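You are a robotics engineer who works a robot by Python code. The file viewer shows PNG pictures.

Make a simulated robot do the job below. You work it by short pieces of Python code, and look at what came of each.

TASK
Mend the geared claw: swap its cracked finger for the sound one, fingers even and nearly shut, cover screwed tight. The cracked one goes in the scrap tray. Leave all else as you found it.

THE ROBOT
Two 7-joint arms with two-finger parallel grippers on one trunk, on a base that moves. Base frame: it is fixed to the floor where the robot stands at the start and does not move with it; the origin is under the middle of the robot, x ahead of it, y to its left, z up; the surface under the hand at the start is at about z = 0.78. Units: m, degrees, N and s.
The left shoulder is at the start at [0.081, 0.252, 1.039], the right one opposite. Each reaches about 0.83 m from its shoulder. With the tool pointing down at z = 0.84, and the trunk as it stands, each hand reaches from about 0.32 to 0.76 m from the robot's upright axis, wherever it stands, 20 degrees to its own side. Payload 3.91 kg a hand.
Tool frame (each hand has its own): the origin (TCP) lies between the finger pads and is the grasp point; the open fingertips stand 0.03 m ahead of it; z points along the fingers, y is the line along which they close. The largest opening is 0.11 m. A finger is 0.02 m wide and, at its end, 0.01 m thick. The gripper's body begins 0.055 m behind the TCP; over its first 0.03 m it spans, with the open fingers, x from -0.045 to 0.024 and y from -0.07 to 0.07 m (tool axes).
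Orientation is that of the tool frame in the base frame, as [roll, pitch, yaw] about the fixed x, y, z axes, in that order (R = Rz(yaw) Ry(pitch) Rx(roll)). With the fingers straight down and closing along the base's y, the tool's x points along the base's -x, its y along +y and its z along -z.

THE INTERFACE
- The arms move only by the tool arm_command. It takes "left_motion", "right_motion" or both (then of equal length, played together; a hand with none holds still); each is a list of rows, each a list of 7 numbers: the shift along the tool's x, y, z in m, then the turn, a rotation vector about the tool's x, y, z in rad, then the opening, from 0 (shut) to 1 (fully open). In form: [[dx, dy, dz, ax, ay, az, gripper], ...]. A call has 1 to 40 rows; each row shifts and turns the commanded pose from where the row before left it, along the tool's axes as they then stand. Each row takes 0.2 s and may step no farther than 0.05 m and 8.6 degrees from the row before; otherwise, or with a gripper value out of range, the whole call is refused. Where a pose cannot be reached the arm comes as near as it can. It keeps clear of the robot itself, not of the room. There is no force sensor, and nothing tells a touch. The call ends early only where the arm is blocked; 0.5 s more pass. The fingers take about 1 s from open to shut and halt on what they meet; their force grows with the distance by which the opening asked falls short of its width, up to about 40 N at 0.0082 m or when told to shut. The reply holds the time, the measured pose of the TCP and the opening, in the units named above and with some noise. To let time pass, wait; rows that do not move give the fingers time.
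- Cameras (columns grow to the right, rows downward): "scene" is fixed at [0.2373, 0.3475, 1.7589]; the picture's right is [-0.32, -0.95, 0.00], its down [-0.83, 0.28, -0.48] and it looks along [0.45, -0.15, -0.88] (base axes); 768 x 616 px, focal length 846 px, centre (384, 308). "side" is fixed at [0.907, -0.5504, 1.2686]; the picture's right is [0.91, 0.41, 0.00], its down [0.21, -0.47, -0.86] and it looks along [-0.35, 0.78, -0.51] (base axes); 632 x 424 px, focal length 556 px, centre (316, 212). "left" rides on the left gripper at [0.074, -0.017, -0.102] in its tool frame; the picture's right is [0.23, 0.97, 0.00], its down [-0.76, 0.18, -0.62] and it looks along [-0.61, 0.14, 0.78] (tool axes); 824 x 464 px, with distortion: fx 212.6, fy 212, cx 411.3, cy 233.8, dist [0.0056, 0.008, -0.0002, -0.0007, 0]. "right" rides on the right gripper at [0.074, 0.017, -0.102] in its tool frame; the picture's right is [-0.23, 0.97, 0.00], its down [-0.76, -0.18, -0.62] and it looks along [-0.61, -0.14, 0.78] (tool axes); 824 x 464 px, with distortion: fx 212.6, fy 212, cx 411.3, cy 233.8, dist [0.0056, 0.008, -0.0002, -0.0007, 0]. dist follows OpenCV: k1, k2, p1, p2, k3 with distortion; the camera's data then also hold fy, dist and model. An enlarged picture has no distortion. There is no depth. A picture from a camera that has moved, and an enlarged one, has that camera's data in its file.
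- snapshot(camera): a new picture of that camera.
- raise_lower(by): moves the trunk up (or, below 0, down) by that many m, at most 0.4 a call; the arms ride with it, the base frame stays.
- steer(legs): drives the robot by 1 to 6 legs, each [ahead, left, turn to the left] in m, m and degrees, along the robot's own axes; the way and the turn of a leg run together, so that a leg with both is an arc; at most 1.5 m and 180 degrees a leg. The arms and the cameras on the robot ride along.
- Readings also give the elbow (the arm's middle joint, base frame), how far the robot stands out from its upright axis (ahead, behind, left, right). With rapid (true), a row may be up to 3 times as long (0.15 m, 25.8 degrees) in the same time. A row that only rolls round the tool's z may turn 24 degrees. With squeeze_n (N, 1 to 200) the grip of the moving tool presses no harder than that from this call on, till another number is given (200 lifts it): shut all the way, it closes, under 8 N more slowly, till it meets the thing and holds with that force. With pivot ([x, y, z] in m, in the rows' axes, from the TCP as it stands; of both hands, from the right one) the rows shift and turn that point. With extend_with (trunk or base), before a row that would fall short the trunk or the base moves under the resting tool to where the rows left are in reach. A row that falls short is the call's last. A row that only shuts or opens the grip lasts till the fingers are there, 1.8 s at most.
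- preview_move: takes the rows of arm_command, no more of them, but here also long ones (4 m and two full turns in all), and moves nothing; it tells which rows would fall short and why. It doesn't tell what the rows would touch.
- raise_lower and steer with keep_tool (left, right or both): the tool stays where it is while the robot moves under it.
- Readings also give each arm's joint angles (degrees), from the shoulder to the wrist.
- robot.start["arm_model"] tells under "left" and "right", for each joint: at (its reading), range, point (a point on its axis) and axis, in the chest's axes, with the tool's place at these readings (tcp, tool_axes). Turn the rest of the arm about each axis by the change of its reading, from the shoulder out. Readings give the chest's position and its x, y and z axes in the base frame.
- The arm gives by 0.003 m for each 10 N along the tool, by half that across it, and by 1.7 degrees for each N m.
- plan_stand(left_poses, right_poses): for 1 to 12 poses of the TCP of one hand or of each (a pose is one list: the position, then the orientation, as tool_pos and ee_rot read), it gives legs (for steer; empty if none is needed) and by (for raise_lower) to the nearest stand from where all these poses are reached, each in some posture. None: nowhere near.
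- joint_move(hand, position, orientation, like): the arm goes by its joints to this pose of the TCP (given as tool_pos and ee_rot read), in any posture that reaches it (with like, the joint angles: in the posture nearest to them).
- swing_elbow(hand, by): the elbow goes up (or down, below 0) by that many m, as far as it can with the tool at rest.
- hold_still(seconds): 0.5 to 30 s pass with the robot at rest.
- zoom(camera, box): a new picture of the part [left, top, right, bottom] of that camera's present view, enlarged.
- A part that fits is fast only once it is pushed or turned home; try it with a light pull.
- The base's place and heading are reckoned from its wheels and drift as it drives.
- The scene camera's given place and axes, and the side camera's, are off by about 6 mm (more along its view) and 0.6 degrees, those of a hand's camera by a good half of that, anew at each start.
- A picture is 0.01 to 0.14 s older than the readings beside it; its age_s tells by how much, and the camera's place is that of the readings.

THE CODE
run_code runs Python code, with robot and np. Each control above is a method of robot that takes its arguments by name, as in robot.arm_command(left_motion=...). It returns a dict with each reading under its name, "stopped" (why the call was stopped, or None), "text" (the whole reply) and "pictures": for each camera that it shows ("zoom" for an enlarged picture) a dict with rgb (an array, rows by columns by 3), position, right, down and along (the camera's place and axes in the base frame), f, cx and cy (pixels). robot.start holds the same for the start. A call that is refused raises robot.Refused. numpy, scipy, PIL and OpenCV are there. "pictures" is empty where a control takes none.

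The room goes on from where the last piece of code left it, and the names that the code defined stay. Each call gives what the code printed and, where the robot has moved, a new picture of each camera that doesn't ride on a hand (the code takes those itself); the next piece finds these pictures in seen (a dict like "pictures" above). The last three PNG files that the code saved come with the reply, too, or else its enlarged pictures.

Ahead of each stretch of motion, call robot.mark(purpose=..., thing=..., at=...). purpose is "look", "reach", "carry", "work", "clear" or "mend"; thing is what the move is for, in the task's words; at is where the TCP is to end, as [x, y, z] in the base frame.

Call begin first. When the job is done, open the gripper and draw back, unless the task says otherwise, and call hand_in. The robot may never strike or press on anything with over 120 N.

Request:
begin()

```text
The code runs in /workdir/runs/start0.
time: 0.0
left_tool_pos: [0.4498, 0.3942, 1.0074]
left_ee_rot: [-180.0, 0.0, -180.0]
left_gripper_width: 0.1099
left_joint angles: [10.2, 119.5, 33.9, 107.6, 117.8, -88.5, 31.7]
left_elbow: [0.1762, 0.5334, 1.1924]
right_tool_pos: [0.5409, -0.0532, 1.0138]
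right_ee_rot: [-179.9, 0.0, -179.9]
right_gripper_width: 0.1099
right_joint angles: [130.0, 14.0, -69.9, 80.3, -87.3, 112.3, -112.1]
right_elbow: [0.4059, -0.3044, 1.0857]
trunk travel left (down, up): [-0.3, 0.214]
robot x, y, heading: [-0.0045, -0.0013, 0.4]
stands out: [0.59, 0.316, 0.613, 0.38]
chest position: [0.0653, -0.0002, 1.0494]
chest axes: [[0.8328, 0.0, -0.5536], [0.0, 1.0, 0.0], [0.5536, 0.0, 0.8328]]
at 0 s; pictures: scene, side
```

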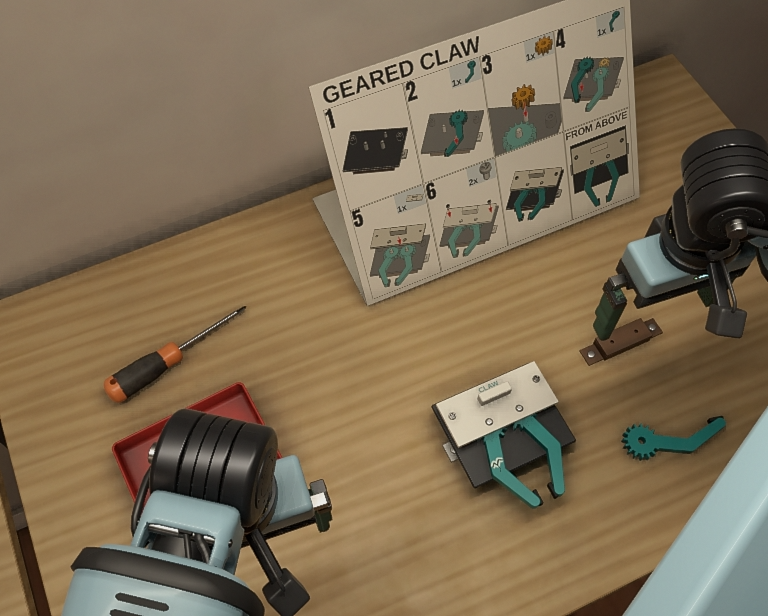

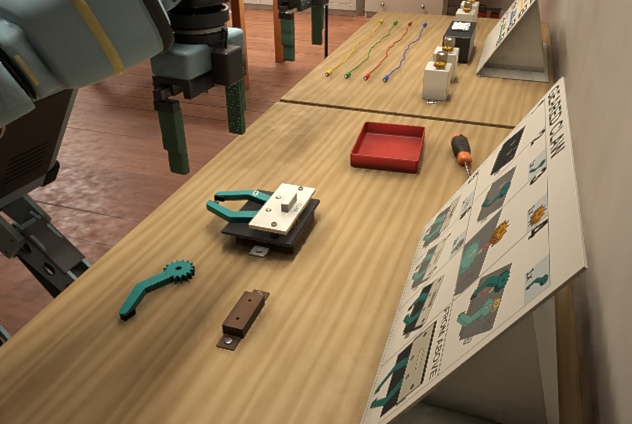

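```python
from PIL import Image
import cv2
print(robot.start.keys())
def zs(cam,box,name):
    r=robot.zoom(camera=cam,box=box)
    p=r['pictures']['zoom']
    Image.fromarray(p['rgb']).save(name)
    return p
z1=zs('scene',[310,0,650,310],'a.png')
z2=zs('scene',[420,350,600,520],'b.png')
z3=zs('side',[190,165,340,270],'c.png')
print({k:v for k,v in z2.items() if k!='rgb'}, z2['rgb'].shape)
```

```text
dict_keys(['stopped', 'text', 'time', 'left_tool_pos', 'left_ee_rot', 'left_gripper_width', 'left_joint angles', 'left_elbow', 'right_tool_pos', 'right_ee_rot', 'right_gripper_width', 'right_joint angles', 'right_elbow', 'trunk travel left (down, up)', 'robot x, y, heading', 'stands out', 'chest position', 'chest axes', 'pictures', 'arm_model'])
{'position': array([0.2373, 0.3475, 1.7589]), 'right': array([-0.3213, -0.947 ,  0.    ]), 'down': array([-0.8317,  0.2822, -0.4781]), 'along': array([ 0.4528, -0.1536, -0.8783]), 'f': 3066.3, 'cx': -72.6, 'cy': -152.2, 'age_s': 0.04} (616, 768, 3)
at 0 s; pictures: a.png, b.png, c.png
```

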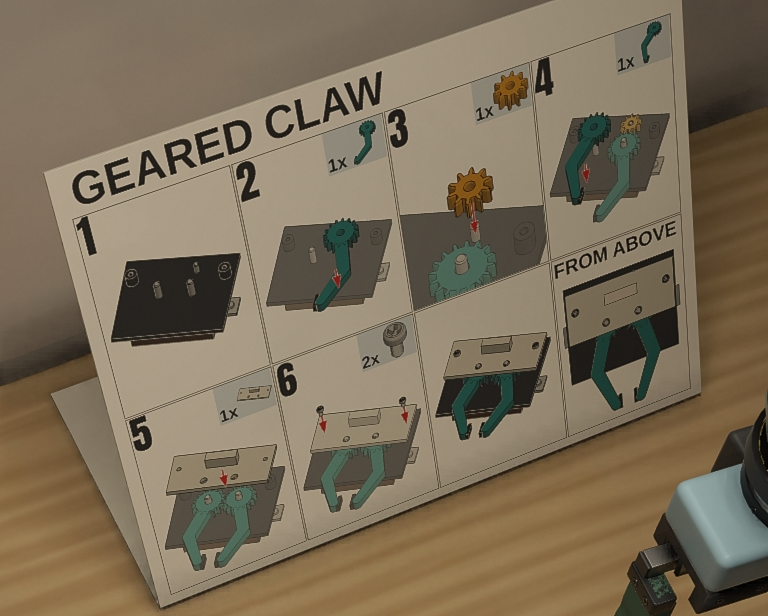

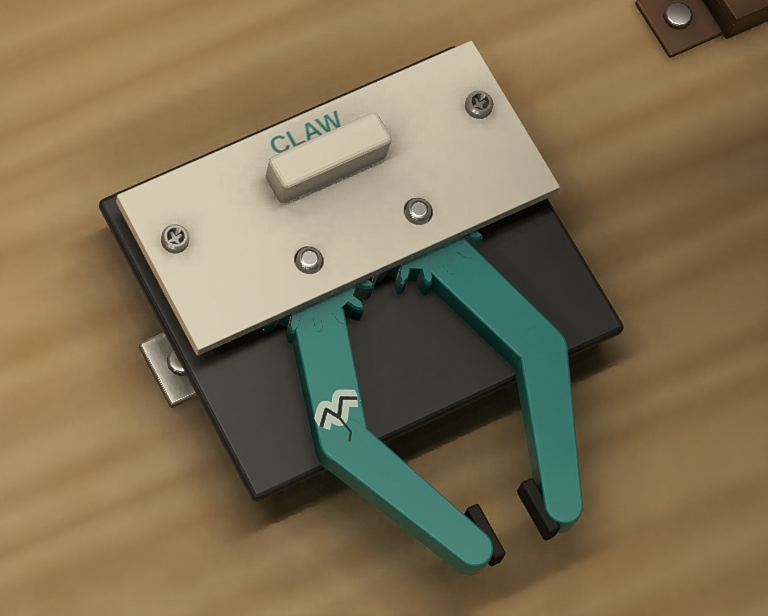

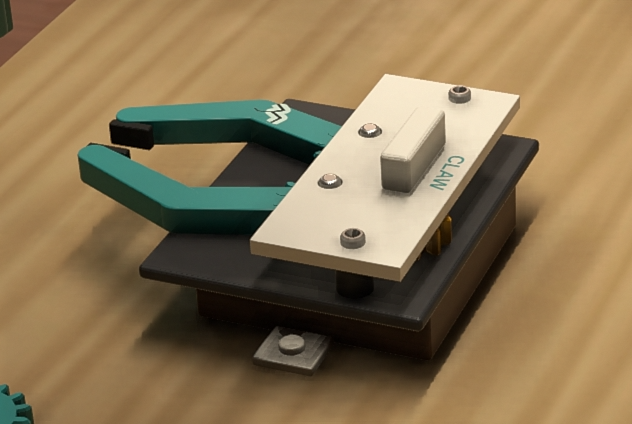

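```python
z4=zs('scene',[90,290,260,415],'a.png')
z5=zs('scene',[565,300,745,480],'b.png')
z6=zs('side',[100,240,290,365],'c.png')
```

```text
at 0 s; pictures: a.png, b.png, c.png
```

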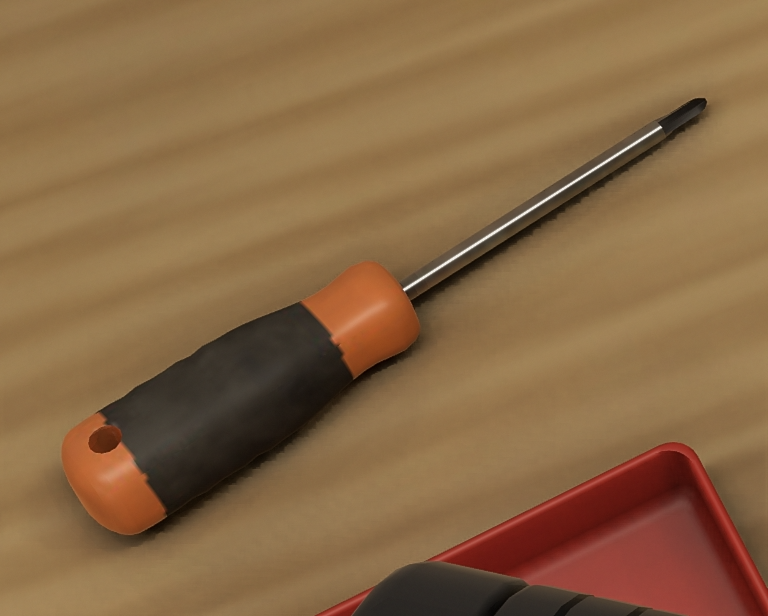

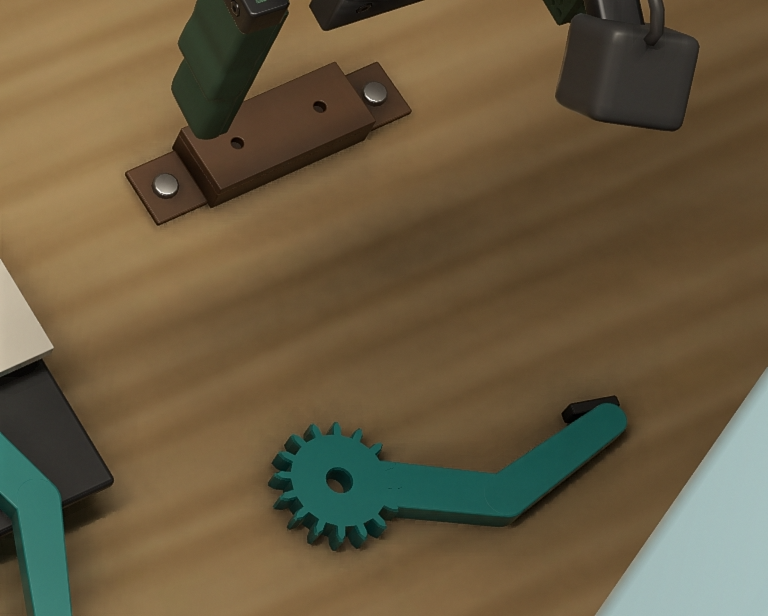

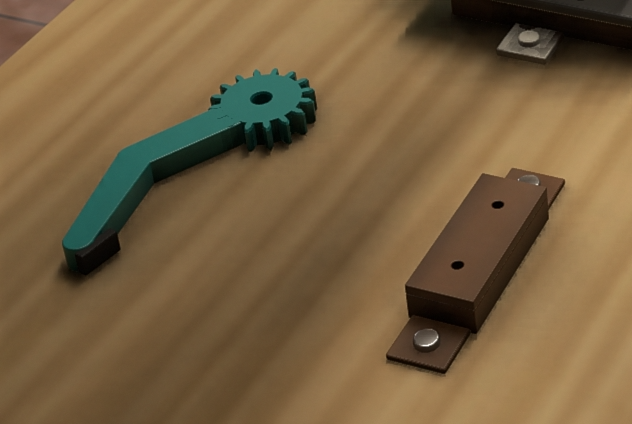

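```python
z7=zs('scene',[480,0,650,136],'a.png')
z8=zs('scene',[490,110,650,238],'b.png')
z9=zs('side',[340,105,490,205],'c.png')
```

```text
at 0 s; pictures: a.png, b.png, c.png
```

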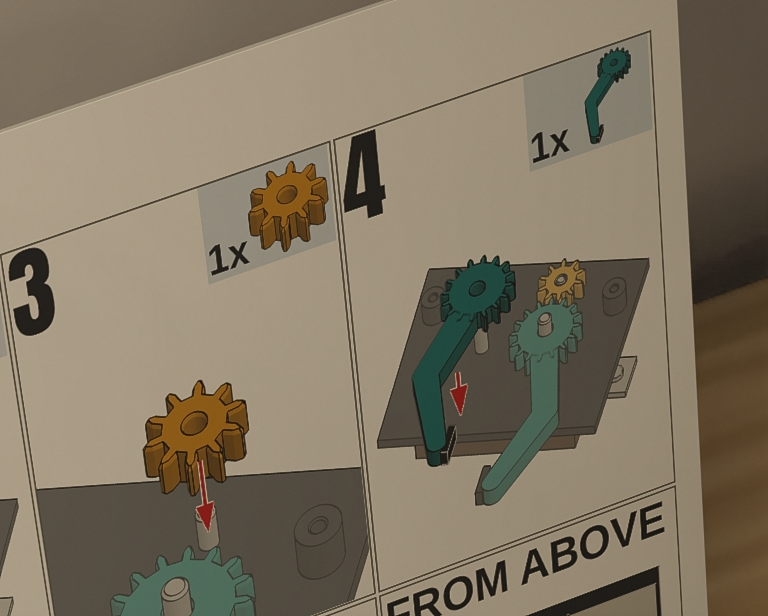

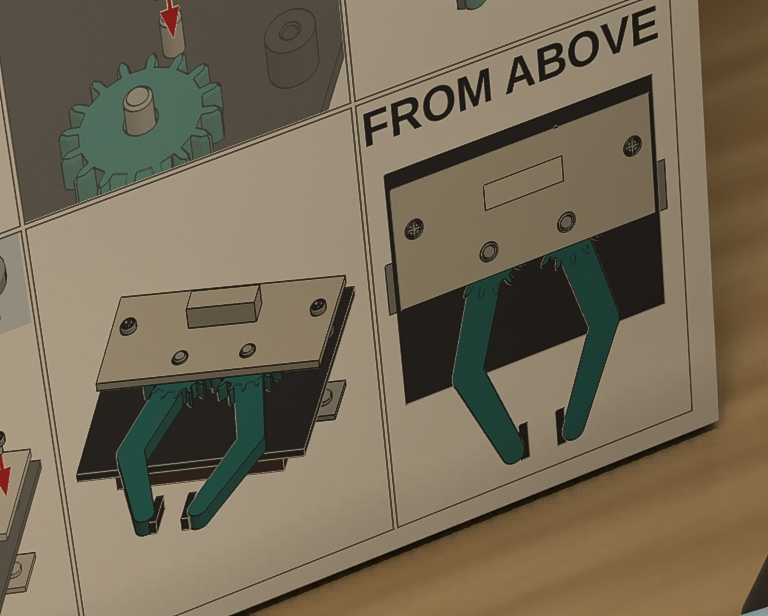

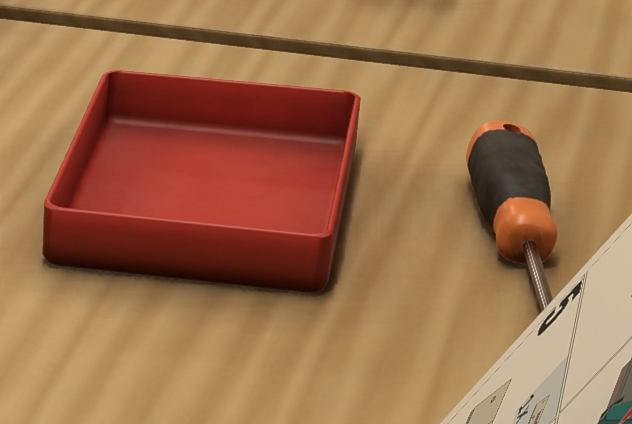

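```python
L0=robot.snapshot(camera='left')['pictures']['left']; R0=robot.snapshot(camera='right')['pictures']['right']
Image.fromarray(L0['rgb']).save('a.png');Image.fromarray(R0['rgb']).save('b.png')
print({k:v for k,v in R0.items() if k!='rgb'})
print(robot.start['arm_model'])
print(robot.start['text'])
```

```text
{'position': array([ 0.4672, -0.0368,  1.1163]), 'right': array([0.2291, 0.9734, 0.    ]), 'down': array([ 0.761 , -0.1791,  0.6236]), 'along': array([ 0.607 , -0.1428, -0.7817]), 'f': 212.6, 'cx': 411.3, 'cy': 233.8, 'fy': 212.0, 'dist': array([ 0.0056,  0.008 , -0.0002, -0.0007,  0.    ]), 'model': 'radial', 'age_s': 0.036}
{'left': {'at': [10.25, 119.49, 33.86, 107.64, 117.75, -88.47, 31.71], 'range': [[-66.0, 170.0], [-23.0, 147.0], [-147.0, 147.0], [2.0, 144.0], [-164.0, 164.0], [-115.0, 115.0], [-172.0, 172.0]], 'point': [[0.02, 0.182, 0.0], [0.02, 0.252, 0.0], [0.0113, 0.3389, 0.0484], [0.0128, 0.5335, 0.1799], [0.088, 0.5042, 0.2436], [0.2391, 0.3945, 0.3373], [0.2695, 0.3945, 0.2915]], 'axis': [[0.0, -1.0, 0.0], [0.9841, 0.0, 0.1779], [0.0876, -0.8705, -0.4844], [0.6768, 0.4087, -0.6122], [-0.7231, 0.5252, -0.4488], [-0.4374, -0.8509, -0.291], [-0.5538, -0.0001, 0.8327]], 'slides': [False, False, False, False, False, False, False], 'tcp': [0.3443, 0.3946, 0.1791], 'tool_axes': [[-0.8327, -0.0004, -0.5538], [-0.0004, 1.0, -0.0001], [0.5538, 0.0001, -0.8327]]}, 'right': {'at': [130.02, 14.01, -69.93, 80.33, -87.25, 112.29, -112.05], 'range': [[-66.0, 170.0], [-23.0, 147.0], [-147.0, 147.0], [2.0, 144.0], [-164.0, 164.0], [-115.0, 115.0], [-172.0, 172.0]], 'point': [[0.02, -0.182, 0.0], [0.02, -0.252, 0.0], [0.0942, -0.2762, 0.0623], [0.2659, -0.3052, 0.2199], [0.2959, -0.2327, 0.2862], [0.3123, -0.0535, 0.3924], [0.3428, -0.0535, 0.3466]], 'axis': [[0.0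, -1.0, 0.0], [0.643, 0.0, -0.7658], [0.7431, -0.2421, 0.6239], [-0.6676, -0.333, 0.6659], [0.0789, 0.8577, 0.508], [-0.7715, 0.3753, -0.5138], [0.5543, -0.0002, -0.8323]], 'slides': [False, False, False, False, False, False, False], 'tcp': [0.4176, -0.0535, 0.2342], 'tool_axes': [[-0.8323, -0.0002, -0.5543], [-0.0001, 1.0, -0.0003], [0.5543, -0.0002, -0.8323]]}}
time: 0.0
left_tool_pos: [0.4498, 0.3942, 1.0074]
left_ee_rot: [-180.0, 0.0, -180.0]
left_gripper_width: 0.1099
left_joint angles: [10.2, 119.5, 33.9, 107.6, 117.8, -88.5, 31.7]
left_elbow: [0.1762, 0.5334, 1.1924]
right_tool_pos: [0.5409, -0.0532, 1.0138]
right_ee_rot: [-179.9, 0.0, -179.9]
right_gripper_width: 0.1099
right_joint angles: [130.0, 14.0, -69.9, 80.3, -87.3, 112.3, -112.1]
right_elbow: [0.4059, -0.3044, 1.0857]
trunk travel left (down, up): [-0.3, 0.214]
robot x, y, heading: [-0.0045, -0.0013, 0.4]
stands out: [0.59, 0.316, 0.613, 0.38]
chest position: [0.0653, -0.0002, 1.0494]
chest axes: [[0.8328, 0.0, -0.5536], [0.0, 1.0, 0.0], [0.5536, 0.0, 0.8328]]
at 0 s; pictures: a.png, b.png
```

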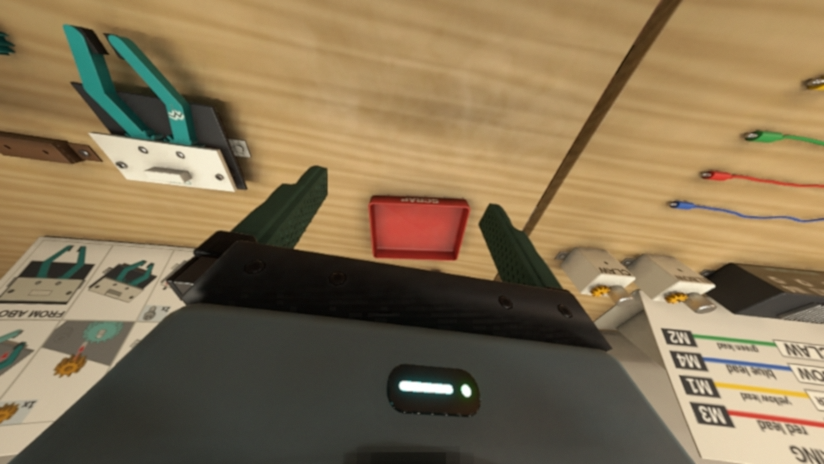

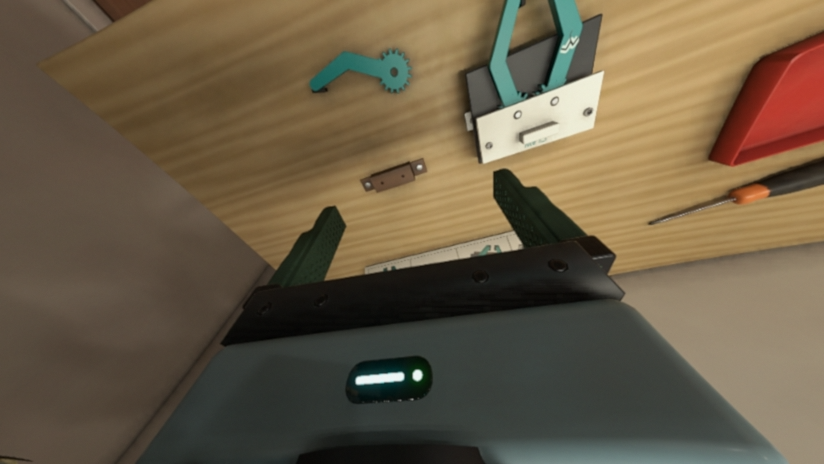

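```python
zR=zs('right',[450,0,630,175],'a.png')
zL=zs('left',[55,15,265,200],'b.png')
zR2=zs('right',[295,35,445,205],'c.png')
for z in (zR,zL,zR2): print({k:v for k,v in z.items() if k!='rgb'}, z['rgb'].shape)
```

```text
{'position': array([ 0.4672, -0.0368,  1.1163]), 'right': array([0.2291, 0.9734, 0.    ]), 'down': array([ 0.761 , -0.1791,  0.6236]), 'along': array([ 0.607 , -0.1428, -0.7817]), 'f': 568.3, 'cx': 72.6, 'cy': 614.9, 'age_s': 0.036} (460, 824, 3)
{'position': array([0.3772, 0.378 , 1.11  ]), 'right': array([-2.268e-01,  9.740e-01,  1.000e-04]), 'down': array([0.7613, 0.1772, 0.6236]), 'along': array([ 0.6074,  0.1415, -0.7817]), 'f': 537.4, 'cx': 1013.8, 'cy': 540.1, 'age_s': 0.047} (460, 824, 3)
{'position': array([ 0.4672, -0.0368,  1.1163]), 'right': array([0.2291, 0.9734, 0.    ]), 'down': array([ 0.761 , -0.1791,  0.6236]), 'along': array([ 0.607 , -0.1428, -0.7817]), 'f': 581.0, 'cx': 524.1, 'cy': 538.5, 'age_s': 0.036} (460, 824, 3)
at 0 s; pictures: a.png, b.png, c.png
```

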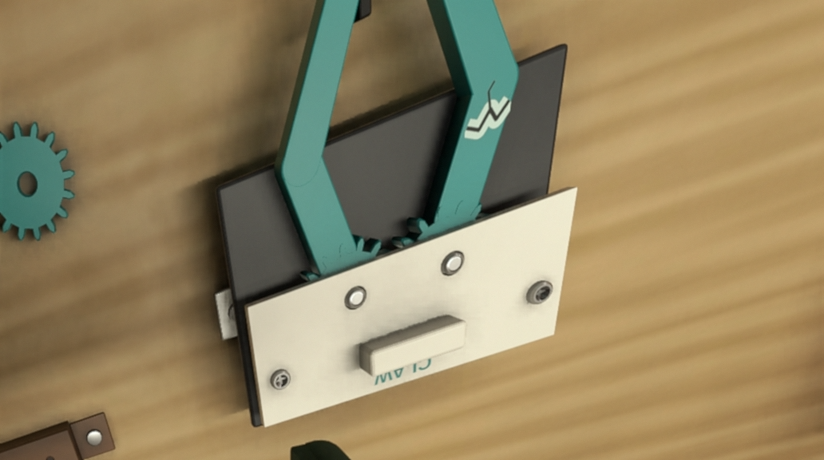

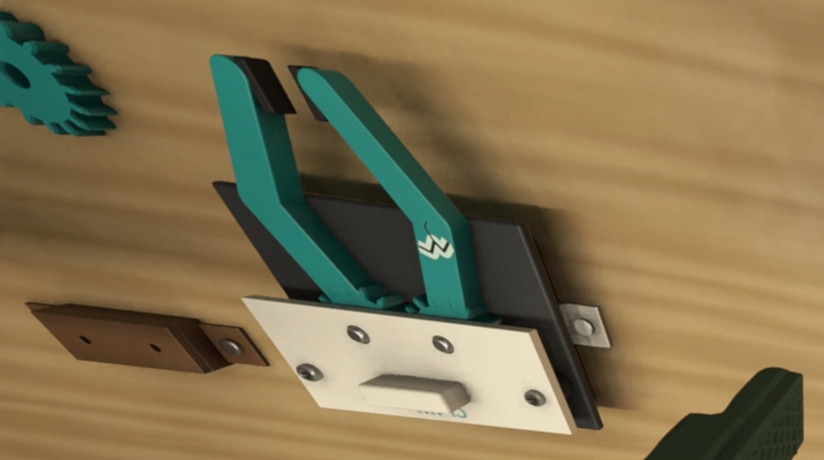

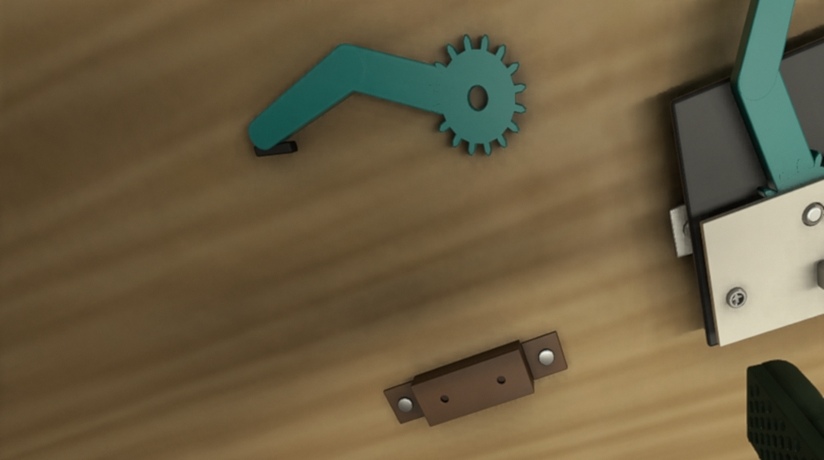

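```python
from scipy.spatial.transform import Rotation as Rot
from scipy.optimize import least_squares
np.set_printoptions(precision=4,suppress=True,linewidth=150)
def camR(p): 
    M=np.stack([p['right'],p['down'],p['along']],1); U,S,Vt=np.linalg.svd(M); return U@Vt
def cam(p,c=None):
    R=camR(p); t=np.array(p['position'],float)
    if c is not None:
        t=t+R@c[:3]; R=R@Rot.from_rotvec(c[3:6]).as_matrix()
    return R,t
def proj(p,X,c=None):
    R,t=cam(p,c); Y=(np.atleast_2d(X)-t)@R
    x=Y[:,0]/Y[:,2]; y=Y[:,1]/Y[:,2]
    if p.get('dist') is not None:
        k1,k2,p1,p2,k3=p['dist']; r2=x*x+y*y; g=1+k1*r2+k2*r2**2+k3*r2**3
        x,y=x*g+2*p1*x*y+p2*(r2+2*x*x), y*g+p1*(r2+2*y*y)+2*p2*x*y
    return np.stack([p['f']*x+p['cx'],p.get('fy',p['f'])*y+p['cy']],1).squeeze()
def ray(p,uv,c=None):
    R,t=cam(p,c)
    if p.get('dist') is not None:
        K=np.array([[p['f'],0,p['cx']],[0,p['fy'],p['cy']],[0,0,1.]])
        x,y=cv2.undistortPoints(np.array([[uv]],float),K,np.array(p['dist']))[0,0]
    else: x=(uv[0]-p['cx'])/p['f']; y=(uv[1]-p['cy'])/p['f']
    d=R@np.array([x,y,1]); return t,d/np.linalg.norm(d)
def onz(p,uv,z,c=None):
    t,d=ray(p,uv,c); return t+d*(z-t[2])/d[2]
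def tri(rays):
    A=np.zeros((3,3));b=np.zeros(3)
    for t,d in rays:
        P=np.eye(3)-np.outer(d,d);A+=P;b+=P@t
    X=np.linalg.solve(A,b); return X,[float(np.linalg.norm(np.cross(X-t,d))) for t,d in rays]
OBS=[]
def add(camn,p,d,s=1.2):
    for k,v in d.items(): OBS.append((camn,p,k,np.array(v,float),s))
add('scene',z2,dict(cFL=(116,194),cFR=(472,41),cNR=(559,187),cNL=(197,350),sL=(175,237),sR=(479,103),pL=(309,258),pR=(418,209)))
add('side',z3,dict(cNL=(385,74),cFL=(520,95),cFR=(402,267),cNR=(251,240),sL=(459,92),sR=(352,236),pL=(370,129),pR=(330,179)))
add('right',zR,dict(cNR=(247,306),cNL=(577,187),cFL=(553,335),cFR=(265,426),sR=(280,380),sL=(541,293),pR=(356,298),pL=(453,263)))
add('left',zL,dict(cNR=(242,297),cNL=(530,329),cFL=(571,434),cFR=(320,407),sR=(307,373),sL=(534,398),pR=(357,334),pL=(442,344),hL=(155,348),hR=(84,339),bL=(231,347)))
add('scene',z5,dict(hL=(237,143),hR=(319,106),bL=(165,184),bR=(375,92),sp=(339,479)))
add('side',z6,dict(hL=(497,204),hR=(457,265),bR=(426,338),bL=(529,180),sp=(261,97)))
add('right',zR2,dict(hL=(501,380),hR=(444,399),bL=(546,357),bR=(405,405),sp=(478,97)))
CN=['scene','side','left','right']
def BA(OBS,verbose=True):
    names=sorted({o[2] for o in OBS})
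    X0=[tri([ray(o[1],o[3]) for o in OBS if o[2]==n])[0] for n in names]
    sig={'scene':[.004,.004,.007,.007,.007,.007],'side':[.004,.004,.007,.007,.007,.007],'left':[.002,.002,.004,.004,.004,.004],'right':[.002,.002,.004,.004,.004,.004]}
    def f(v):
        C={n:v[6*i:6*i+6] for i,n in enumerate(CN)}; X=v[24:].reshape(-1,3)
        r=[(proj(p,X[names.index(k)],C[cn])-uv)/s for cn,p,k,uv,s in OBS]
        r+=[C[n]/np.array(sig[n]) for n in CN]
        return np.concatenate(r)
    s=least_squares(f,np.r_[np.zeros(24),np.ravel(X0)],x_scale=1e-3)
    C={n:s.x[6*i:6*i+6] for i,n in enumerate(CN)}; X=dict(zip(names,s.x[24:].reshape(-1,3)))
    if verbose:
        print('rms',np.sqrt(np.mean(s.fun**2)))
        for n in CN: print(n,C[n])
        for n in names: print(n,X[n])
    return C,X
C,X=BA(OBS)
for a,b in [('sL','sR'),('pL','pR'),('hL','hR'),('cFL','cFR'),('cNL','cFL')]: print(a,b,np.linalg.norm(X[a]-X[b]),np.degrees(np.arctan2(*(X[a]-X[b])[[1,0]])))
```

```text
rms 0.3981952982377839
scene [ 0.0009 -0.0004  0.001   0.0025  0.0008  0.0012]
side [-0.0021  0.0024  0.003  -0.006  -0.0036 -0.0026]
left [ 0.0006  0.0009  0.0018 -0.0008  0.001  -0.0009]
right [-0.0003  0.     -0.0024  0.0011 -0.0005 -0.0012]
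bL [ 0.5943 -0.0536  0.7848]
bR [ 0.604  -0.1459  0.7844]
cFL [0.5774 0.1656 0.8308]
cFR [0.591  0.0345 0.8305]
cNL [0.5196 0.16   0.8299]
cNR [0.5336 0.0284 0.8299]
hL [ 0.5972 -0.082   0.7955]
hR [ 0.601  -0.1181  0.7955]
pL [0.5364 0.1152 0.8314]
pR [0.5406 0.0754 0.8315]
sL [0.5564 0.1536 0.8334]
sR [0.5682 0.0418 0.8332]
sp [ 0.4681 -0.0591  0.7911]
sL sR 0.11244241020917173 95.99896951428823
pL pR 0.040014978065221515 96.07153783410403
hL hR 0.03628694793398235 96.05705616013132
cFL cFR 0.13184436682101627 95.90132484135927
cNL cFL 0.058096173484499185 -174.42170270103568
at 0 s; pictures: none, as the robot has not moved
```

```python
za=zs('scene',[425,385,485,433],'a.png')
zb=zs('scene',[505,355,565,403],'b.png')
zc=zs('side',[240,180,325,237],'c.png')
for z in (za,zb,zc): print(z['f'])
```

```text
10831.7
10831.7
4137.7
at 0 s; pictures: a.png, b.png, c.png
```

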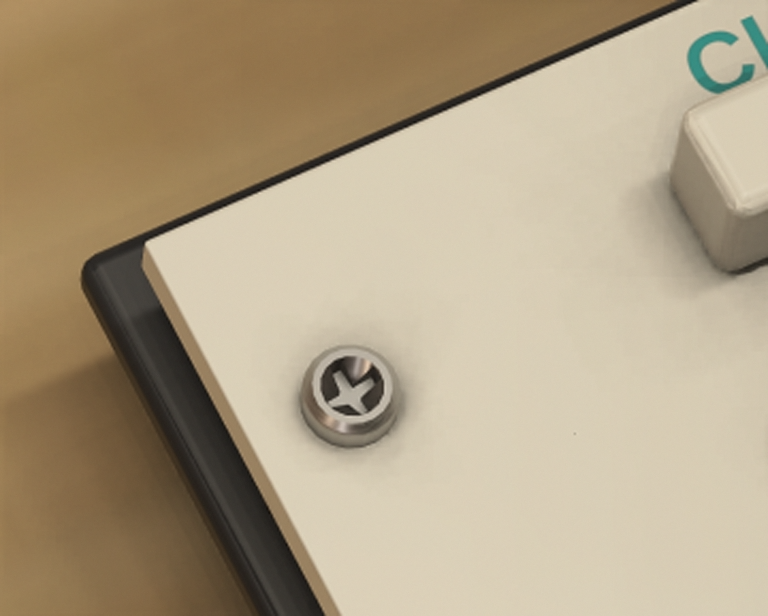

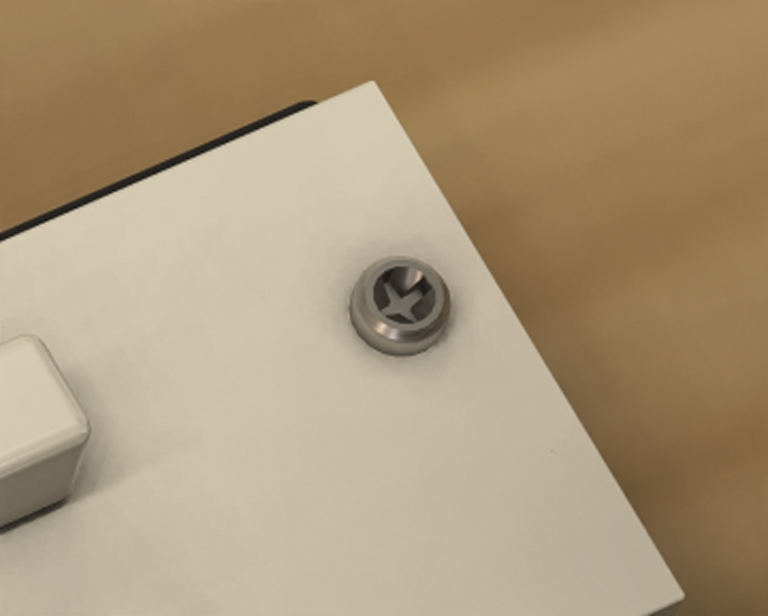

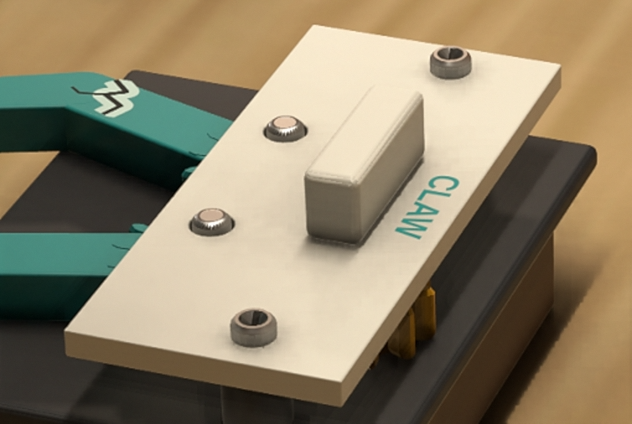

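```python
zt=zs('scene',[205,290,265,338],'a.png')
zRd=zs('right',[640,140,824,240],'b.png')
zsd=zs('side',[425,120,505,190],'c.png')
for z,pts in ((za,[(343,372),(373,381),(362,415),(330,403)]),(zb,[(390,287),(422,291),(412,320),(381,313)])):
    P=np.array([onz(z,q,0.832,C['scene']) for q in pts]); 
    d1=P[0]-P[2]; d2=P[3]-P[1]; print(np.degrees(np.arctan2(d1[1],d1[0])),np.degrees(np.arctan2(d2[1],d2[0])),np.linalg.norm(d1),np.linalg.norm(d2))
```

```text
1.7653231920292853 99.28131218749199 0.004462254208213451 0.004537557284470269
8.876094535584249 100.29027119642578 0.0037886007333207154 0.0045971202653276606
at 0 s; pictures: a.png, b.png, c.png
```

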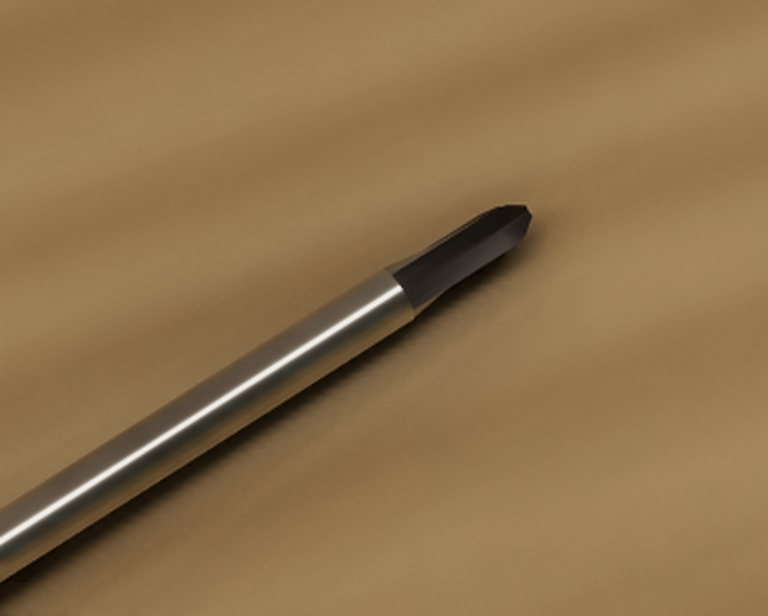

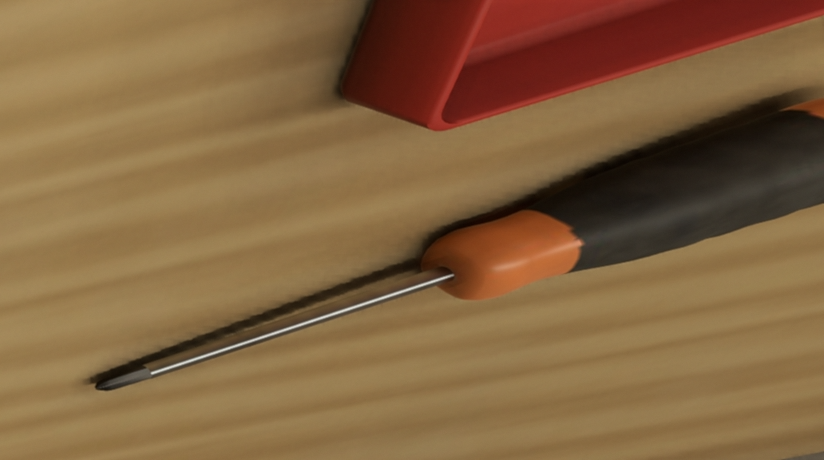

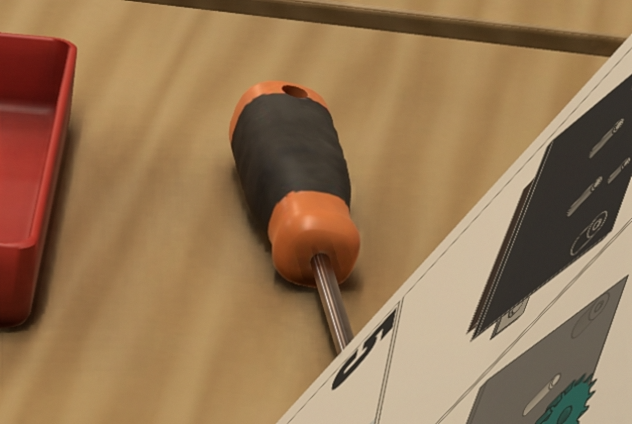

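```python
add('scene',zt,dict(dT=(530,211),dB=(400,292)),3)
add('right',zRd,dict(dT=(96,386),dB=(149,372),dN=(448,275)),1.5)
add('side',zsd,dict(dN=(319,259),dH=(295,91)),2)
add('scene',z4,dict(dH=(105,439)),2)
add('side',z9,dict(tFR=(331,236),tNR=(46,205),tFL=(358,95)),2.5)
add('right',zRd,dict(tFR=(439,126)),2.5)
add('scene',z4,dict(tFR=(688,446)),2.5)
S0=robot.start['pictures']['scene'];D0=robot.start['pictures']['side']
add('scene',S0,dict(tFL=(113,444)),1.5)
add('left',L0,dict(tNR=(370,198),tFL=(459,259),tFR=(373,257)),1.5)
add('scene',za,dict(sL=(352,387)),2);add('scene',zb,dict(sR=(403,295)),2)
add('side',zc,dict(sL=(450,55),sR=(254,319),pL=(286,123),pR=(211,215),cNL=(313,25),cFL=(561,64),cFR=(342,381),cNR=(65,331)),1.5)
OBS=[o for o in OBS if not(o[2] in('sL','sR','pL','pR') and o[1] is z3) and not(o[2] in('sL','sR') and o[1] is z2)]
C,X=BA(OBS)
ax=X['dT']-X['dN'];print(np.linalg.norm(ax),ax/np.linalg.norm(ax))
for q in [(85,487),(62,450),(130,535),(230,332),(290,440),(305,302),(355,378),(365,262),(420,340),(100,412),(167,517)]:
    print(q,onz(z4,q,0.795,C['scene']))
# knob
for q in [(268,163),(376,113),(391,140),(283,190)]: print('knob',[onz(z2,q,z,C['scene']) for z in (0.845,)])
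for q in [(305,175),(360,183),(424,93),(371,86)]: print('knob',[onz(zc,q,z,C['side']) for z in (0.845,)])
for q in [(307,237),(357,246),(424,160)]: print('knob base',onz(zc,q,0.830,C['side']))
```

```text
rms 0.5415804661268521
scene [ 0.0029 -0.0011 -0.0011  0.002  -0.0011  0.0007]
side [-0.0021  0.0033  0.0031 -0.0069 -0.0037 -0.0033]
left [ 0.0005  0.0008  0.001  -0.0019  0.0022  0.0001]
right [ 0.0004 -0.0001 -0.0018  0.0008 -0.0047 -0.0028]
bL [ 0.5948 -0.0546  0.7837]
bR [ 0.6045 -0.147   0.7835]
cFL [0.5778 0.1648 0.8293]
cFR [0.5915 0.0335 0.8293]
cNL [0.5199 0.1592 0.8285]
cNR [0.5339 0.0275 0.8287]
dB [0.7981 0.3599 0.7851]
dH [0.7392 0.5251 0.8096]
dN [0.7673 0.4392 0.7913]
dT [0.8042 0.345  0.7828]
hL [ 0.5977 -0.083   0.7945]
hR [ 0.6015 -0.1191  0.7945]
pL [0.5367 0.1145 0.8306]
pR [0.5408 0.0746 0.8308]
sL [0.5568 0.1528 0.8325]
sR [0.5687 0.0409 0.8328]
sp [ 0.4684 -0.0601  0.7899]
tFL [0.6594 0.5408 0.8067]
tFR [0.688  0.3769 0.8081]
tNR [0.5635 0.3556 0.8062]
0.10145161723706511 [ 0.3636 -0.9278 -0.0839]
(85, 487) [0.7346 0.5357 0.795 ]
(62, 450) [0.7476 0.5397 0.795 ]
(130, 535) [0.7166 0.5265 0.795 ]
(230, 332) [0.7682 0.4892 0.795 ]
(290, 440) [0.7304 0.4799 0.795 ]
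(305, 302) [0.7706 0.4675 0.795 ]
(355, 378) [0.7431 0.4591 0.795 ]
(365, 262) [0.7775 0.449  0.795 ]
(420, 340) [0.7487 0.4395 0.795 ]
(100, 412) [0.7556 0.5278 0.795 ]
(167, 517) [0.7186 0.5161 0.795 ]
knob [array([0.5664, 0.1182, 0.845 ])]
knob [array([0.5714, 0.0785, 0.845 ])]
knob [array([0.5611, 0.0776, 0.845 ])]
knob [array([0.5562, 0.1171, 0.845 ])]
knob [array([0.562 , 0.0757, 0.845 ])]
knob [array([0.5734, 0.0775, 0.845 ])]
knob [array([0.5689, 0.1156, 0.845 ])]
knob [array([0.5576, 0.1137, 0.845 ])]
knob base [0.5616 0.0765 0.83  ]
knob base [0.5723 0.0776 0.83  ]
knob base [0.5694 0.1139 0.83  ]
at 0 s; pictures: none, as the robot has not moved
```

```python
def rectify(p,c,z,x0,x1,y0,y1,res=0.0003,yaw=0,org=(0,0)):
    # image up = +x, left = +y
    xs=np.arange(x1,x0,-res); ys=np.arange(y1,y0,-res)
    XX,YY=np.meshgrid(xs,ys,indexing='ij'); a=np.radians(yaw)
    P=np.stack([org[0]+XX*np.cos(a)-YY*np.sin(a),org[1]+XX*np.sin(a)+YY*np.cos(a),np.full_like(XX,z)],-1).reshape(-1,3)
    uv=proj(p,P,c).reshape(len(xs),len(ys),2).astype(np.float32)
    return cv2.remap(p['rgb'],uv[...,0],uv[...,1],cv2.INTER_CUBIC)
O=(X['pL']+X['pR'])/2
im=rectify(z2,C['scene'],0.8215,-0.13,0.06,-0.09,0.09,0.00025,6.05,O[:2])
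im=np.ascontiguousarray(im); cv2.line(im,(360,0),(360,760),(255,0,0),1)
Image.fromarray(im).save('a.png')
print('edge',[onz(S0,q,0.78,C['scene']) for q in [(585,615),(645,590),(680,57),(0,298)]],[onz(D0,q,0.78,C['side']) for q in [(0,345),(278,100)]])
def rpy(R): return Rot.from_matrix(R).as_euler('xyz',degrees=True)
def RM(e): return Rot.from_euler('xyz',e,degrees=True).as_matrix()
def down(yawx):  # tool pointing down, tool x at this heading
    a=np.radians(yawx); x=np.array([np.cos(a),np.sin(a),0]); z=np.array([0,0,-1.]); return np.stack([x,np.cross(z,x),z],1)
def P6(p,R): return [float(v) for v in list(p)+list(rpy(R))]
lp=[P6([0.76,0.457,0.815],down(111.4)),P6([0.563,0.097,0.865],down(96)),P6([0.47,-0.09,0.815],down(96)),P6([0.6,0.45,0.85],down(180))]
rp=[P6([0.557,0.153,1.0],down(180)),P6([0.557,0.153,1.05],down(180)),P6([0.6,-0.12,0.97],down(180))]
r=robot.plan_stand(left_poses=lp,right_poses=rp); print(r['text'])
r=robot.plan_stand(left_poses=lp[:1]); print(r['text'])
zz=zs('side',[0,60,300,424],'b.png')
```

```text
edge [array([0.3087, 0.0878, 0.78  ]), array([0.3113, 0.013 , 0.78  ]), array([ 1.0217, -0.4128,  0.78  ]), array([0.9239, 0.6522, 0.78  ])] [array([ 0.3577, -0.2646,  0.78  ]), array([0.2657, 0.6214, 0.78  ])]
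legs: [[0.225, 0.075, 0.0]]
by: 0.1
legs: [[0.225, 0.0, 0.0]]
by: 0.0
at 0 s; pictures: scene, side, a.png, b.png
```

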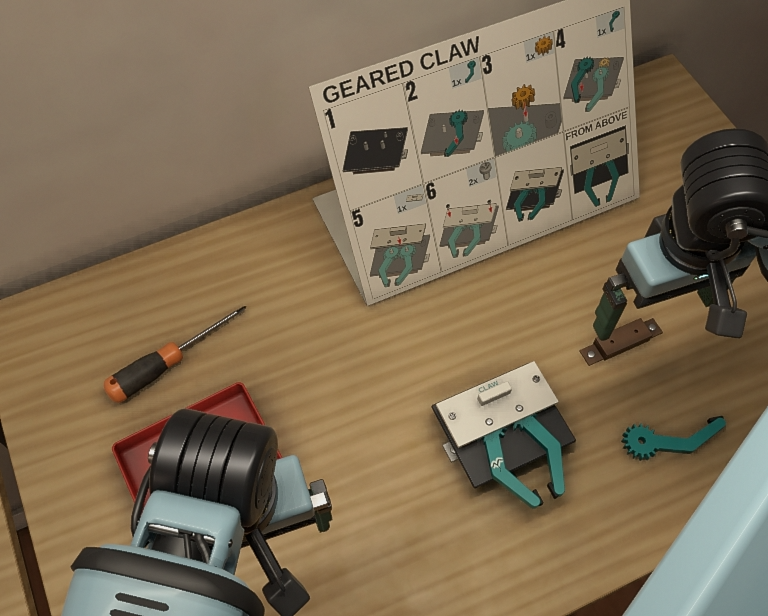

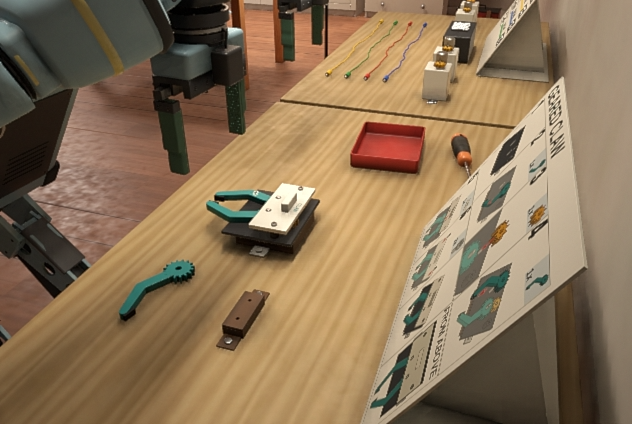

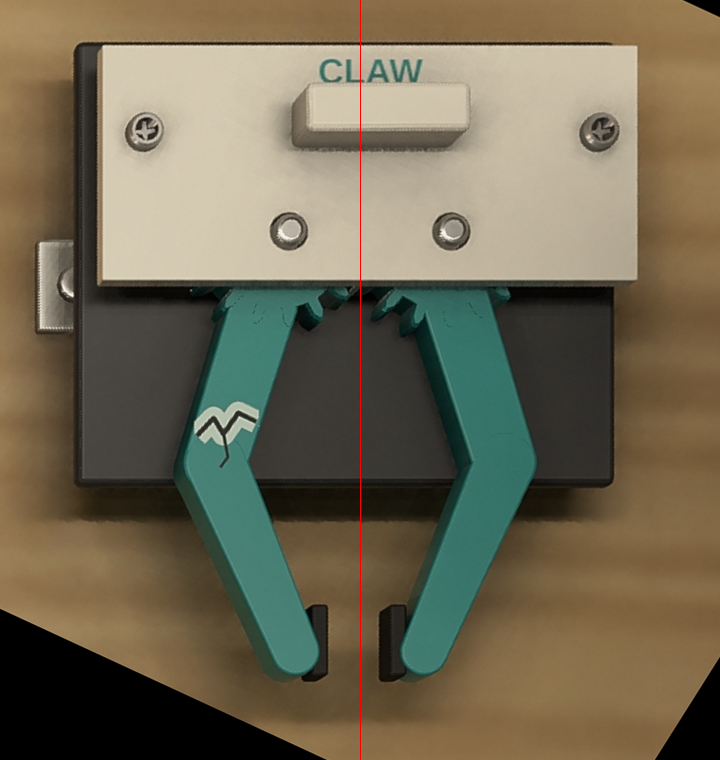

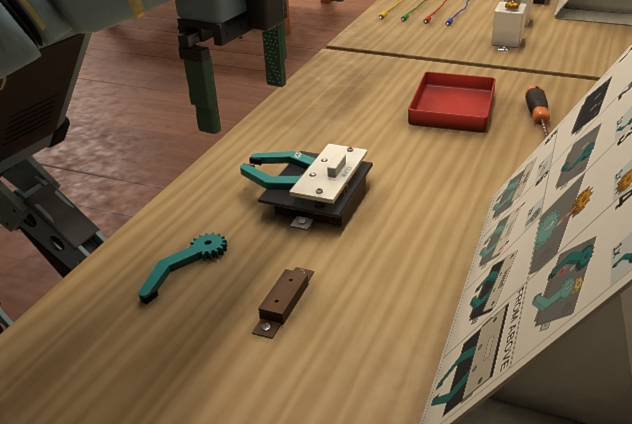

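```python
AM=robot.start['arm_model']
def fk_chest(h,q):
    m=AM[h]; R=np.eye(3); t=np.zeros(3); el=None
    for i in range(7):
        a=np.array(m['axis'][i]);a=a/np.linalg.norm(a); p=np.array(m['point'][i])
        if i==3: el=R@p+t
        Ri=Rot.from_rotvec(a*np.radians(q[i]-m['at'][i])).as_matrix(); ti=p-Ri@p
        t=R@ti+t; R=R@Ri
    T0=np.array(m['tool_axes']).T; U,S,Vt=np.linalg.svd(T0)
    return R@np.array(m['tcp'])+t, R@(U@Vt), el
CH0=(np.array(robot.start['chest position']),np.array(robot.start['chest axes']).T)
def fk(h,q,ch):
    p,R,el=fk_chest(h,q); return ch[1]@p+ch[0], ch[1]@R, ch[1]@el+ch[0]
for h in('left','right'): print(fk(h,robot.start[h+'_joint angles'],CH0))
def ik(h,p,R,q0,ch,w=0.002):
    rg=np.array(AM[h]['range']); q0=np.clip(np.array(q0,float),rg[:,0]+1.1,rg[:,1]-1.1)
    def f(q):
        pp,RR,_=fk(h,q,ch); return np.r_[(pp-p)*100,Rot.from_matrix(RR@R.T).as_rotvec()*30,(q-q0)*w]
    s=least_squares(f,q0,bounds=(rg[:,0]+1,rg[:,1]-1)); return s.x,np.linalg.norm(s.fun[:6])
qL0=robot.start['left_joint angles'];qR0=robot.start['right_joint angles']
for dx in (0.1,0.15,0.2):
    ch=(CH0[0]+[dx,0,0],CH0[1]); print('dx',dx)
    for p,R in [([0.76,0.457,0.815],down(111.4)),([0.76,0.457,0.9],down(111.4)),([0.563,0.097,0.865],down(96)),([0.563,0.097,0.865],down(186)),([0.47,-0.09,0.815],down(96)),([0.47,-0.09,0.815],down(180))]:
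        q,e=ik('left',np.array(p),R,qL0,ch); print('L',p,q.round(0),round(e,3),fk('left',q,ch)[2])
    for p,R in [([0.557,0.153,1.0],down(180)),([0.557,0.153,1.05],down(180)),([0.569,0.04,1.0],down(180)),([0.6,-0.12,0.97],down(180))]:
        q,e=ik('right',np.array(p),R,qR0,ch); print('R',p,q.round(0),round(e,3),fk('right',q,ch)[2])
for q in [(628,615),(767,407)]: print([onz(S0,q,z) for z in(1.2,1.3,1.4,1.5)])
```

```text
(array([0.4512, 0.3943, 1.008 ]), array([[-1.    , -0.0005, -0.0007],
       [-0.0005,  1.    , -0.0005],
       [ 0.0007, -0.0005, -1.    ]]), array([0.1757, 0.5333, 1.1921]))
(array([ 0.5429, -0.0537,  1.0133]), array([[-1.    , -0.0005,  0.0011],
       [-0.0005,  1.    , -0.0001],
       [-0.0011, -0.0001, -1.    ]]), array([ 0.4085, -0.3053,  1.0852]))
dx 0.1
L [0.76, 0.457, 0.815] [-45. 143.  49.  45. 122. -74. -68.] 0.004 [0.4602 0.4331 1.0752]
L [0.76, 0.457, 0.9] [-37. 144.  49.  44. 122. -82. -69.] 0.004 [0.4533 0.4312 1.1149]
L [0.563, 0.097, 0.865] [-54. 146.  90. 114.  92. -89.  -4.] 1.654 [0.4743 0.4131 1.0512]
L [0.563, 0.097, 0.865] [-54. 146.  90. 114.  92. -89.  86.] 1.665 [0.4743 0.4131 1.0512]
L [0.47, -0.09, 0.815] [-64. 146.  90. 130.  80. -75.  12.] 16.487 [0.4717 0.4131 0.997 ]
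L [0.47, -0.09, 0.815] [-64. 146.  90. 130.  80. -75.  96.] 16.496 [0.4717 0.4131 0.9971]
R [0.557, 0.153, 1.0] [133. -16. -72.  65. -88. 107. -98.] 0.0 [ 0.4887 -0.1333  1.097 ]
R [0.557, 0.153, 1.05] [ 139.  -18.  -69.   59.  -86.  111. -100.] 0.001 [ 0.4768 -0.1234  1.1285]
R [0.569, 0.04, 1.0] [130.   3. -71.  86. -85. 110. -95.] 0.0 [ 0.5131 -0.2439  1.0825]
R [0.6, -0.12, 0.97] [ 124.   28.  -69.  101.  -86.  111. -107.] 0.0 [ 0.488  -0.3857  1.0499]
dx 0.15
L [0.76, 0.457, 0.815] [-36. 133.  45.  67. 116. -69. -59.] 0.002 [0.468  0.4794 1.1027]
L [0.76, 0.457, 0.9] [-27. 133.  45.  66. 118. -78. -59.] 0.002 [0.4558 0.4789 1.1383]
L [0.563, 0.097, 0.865] [-53. 146.  90. 123.  93. -89.   5.] 0.823 [0.5242 0.4131 1.0534]
L [0.563, 0.097, 0.865] [-53. 146.  90. 123.  93. -89.  95.] 0.833 [0.5242 0.4131 1.0534]
L [0.47, -0.09, 0.815] [-65. 146.  89. 135.  79. -75.  18.] 16.711 [0.5212 0.4131 0.9941]
L [0.47, -0.09, 0.815] [-65. 146.  89. 135.  79. -75. 102.] 16.719 [0.5212 0.4131 0.9941]
R [0.557, 0.153, 1.0] [132. -15. -72.  76. -86. 108. -87.] 0.0 [ 0.5417 -0.1402  1.0947]
R [0.557, 0.153, 1.05] [138. -16. -68.  71. -82. 111. -89.] 0.0 [ 0.5313 -0.133   1.1269]
R [0.569, 0.04, 1.0] [130.   4. -70.  97. -81. 109. -85.] 0.0 [ 0.563  -0.2497  1.0836]
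R [0.6, -0.12, 0.97] [124.  31. -68. 112. -82. 110. -98.] 0.001 [ 0.5315 -0.3998  1.0491]
dx 0.2
L [0.76, 0.457, 0.815] [-28. 126.  39.  82. 111. -67. -52.] 0.002 [0.4774 0.5112 1.1169]
L [0.76, 0.457, 0.9] [-19. 125.  41.  82. 113. -77. -53.] 0.001 [0.4616 0.5116 1.1474]
L [0.563, 0.097, 0.865] [-53. 146.  90. 132.  93. -89.  14.] 0.64 [0.5741 0.4131 1.0562]
L [0.563, 0.097, 0.865] [-53. 146.  90. 132.  93. -89. 104.] 0.65 [0.5741 0.4131 1.0562]
L [0.47, -0.09, 0.815] [-65. 146.  88. 141.  79. -74.  23.] 17.351 [0.5711 0.4131 0.9934]
L [0.47, -0.09, 0.815] [-65. 146.  88. 141.  79. -74. 107.] 17.359 [0.5711 0.4131 0.9934]
R [0.557, 0.153, 1.0] [133. -15. -71.  85. -83. 107. -78.] 0.0 [ 0.591  -0.1392  1.0964]
R [0.557, 0.153, 1.05] [139. -16. -68.  80. -78. 110. -79.] 0.0 [ 0.5809 -0.1344  1.13  ]
R [0.569, 0.04, 1.0] [131.   4. -70. 105. -77. 108. -76.] 0.001 [ 0.612  -0.2489  1.0903]
R [0.6, -0.12, 0.97] [124.  33. -68. 122. -77. 109. -89.] 0.001 [ 0.5767 -0.4088  1.0536]
[array([0.2683, 0.1752, 1.2   ]), array([0.2628, 0.206 , 1.3   ]), array([0.2572, 0.2368, 1.4   ]), array([0.2517, 0.2677, 1.5   ])]
[array([0.363 , 0.0189, 1.2   ]), array([0.3405, 0.0777, 1.3   ]), array([0.318 , 0.1365, 1.4   ]), array([0.2955, 0.1953, 1.5   ])]
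at 0 s; pictures: none, as the robot has not moved
```

```python
zz=zs('scene',[560,380,768,616],'a.png')
for l_,r_ in [(lp[:1]+lp[3:],None),(lp[1:3],None),(None,rp),(lp[1:],rp)]:
    kw={}
    if l_: kw['left_poses']=l_
    if r_: kw['right_poses']=r_
    print(robot.plan_stand(**kw)['text'].replace('\n',' '))
def rowto(p0,R0_,p1,R1,g):
    return [float(v) for v in list(R0_.T@(np.array(p1)-p0))+list(Rot.from_matrix(R0_.T@R1).as_rotvec())+[g]]
pl=np.array(robot.start['left_tool_pos']);Rl=RM(robot.start['left_ee_rot'])
print(robot.preview_move(left_motion=[rowto(pl,Rl,[0.76,0.457,0.815],down(111.4),1)])['text'])
print(robot.preview_move(left_motion=[rowto(pl,Rl,[0.47,-0.09,0.9],down(180),1)])['text'])
pr=np.array(robot.start['right_tool_pos']);Rr=RM(robot.start['right_ee_rot'])
print(robot.preview_move(right_motion=[rowto(pr,Rr,[0.557,0.153,1.03],down(180),1)])['text'])
```

```text
legs: [[0.225, 0.0, 0.0]] by: 0.0
legs: [] by: 0.0
legs: [[0.15, 0.075, 0.0]] by: 0.0
legs: [[0.15, 0.075, 0.0]] by: 0.0
left hand would fall short: row 1 (row 1: joint 2 at its end (1 is at the shoulder); short by 0.098 m and 18.0 degrees; no clear posture reaches the last pose from here; it does with the base 0.1 m ahead and 0.0 to the left and the trunk moved by -0.15; with extend_with the robot looks for a place from which the rows are in reach)
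left hand would fall short: row 1 (row 1: joint 2 at its end (1 is at the shoulder); short by 0.212 m and 0.0 degrees; the last pose is in reach with the trunk moved by 0.05 m; with extend_with the robot looks for a place from which the rows are in reach)
right hand would fall short: row 1 (row 1: the arm would meet the robot's body; short by 0.071 m and 0.0 degrees; no clear posture reaches the last pose from here; it does with the base 0.071 m ahead and 0.071 to the left; it does with the tool turned by [30.0, 0.0, 0.0] degrees about the base axes; with extend_with the robot looks for a place from which the rows are in reach)
at 0 s; pictures: scene, side, a.png
```

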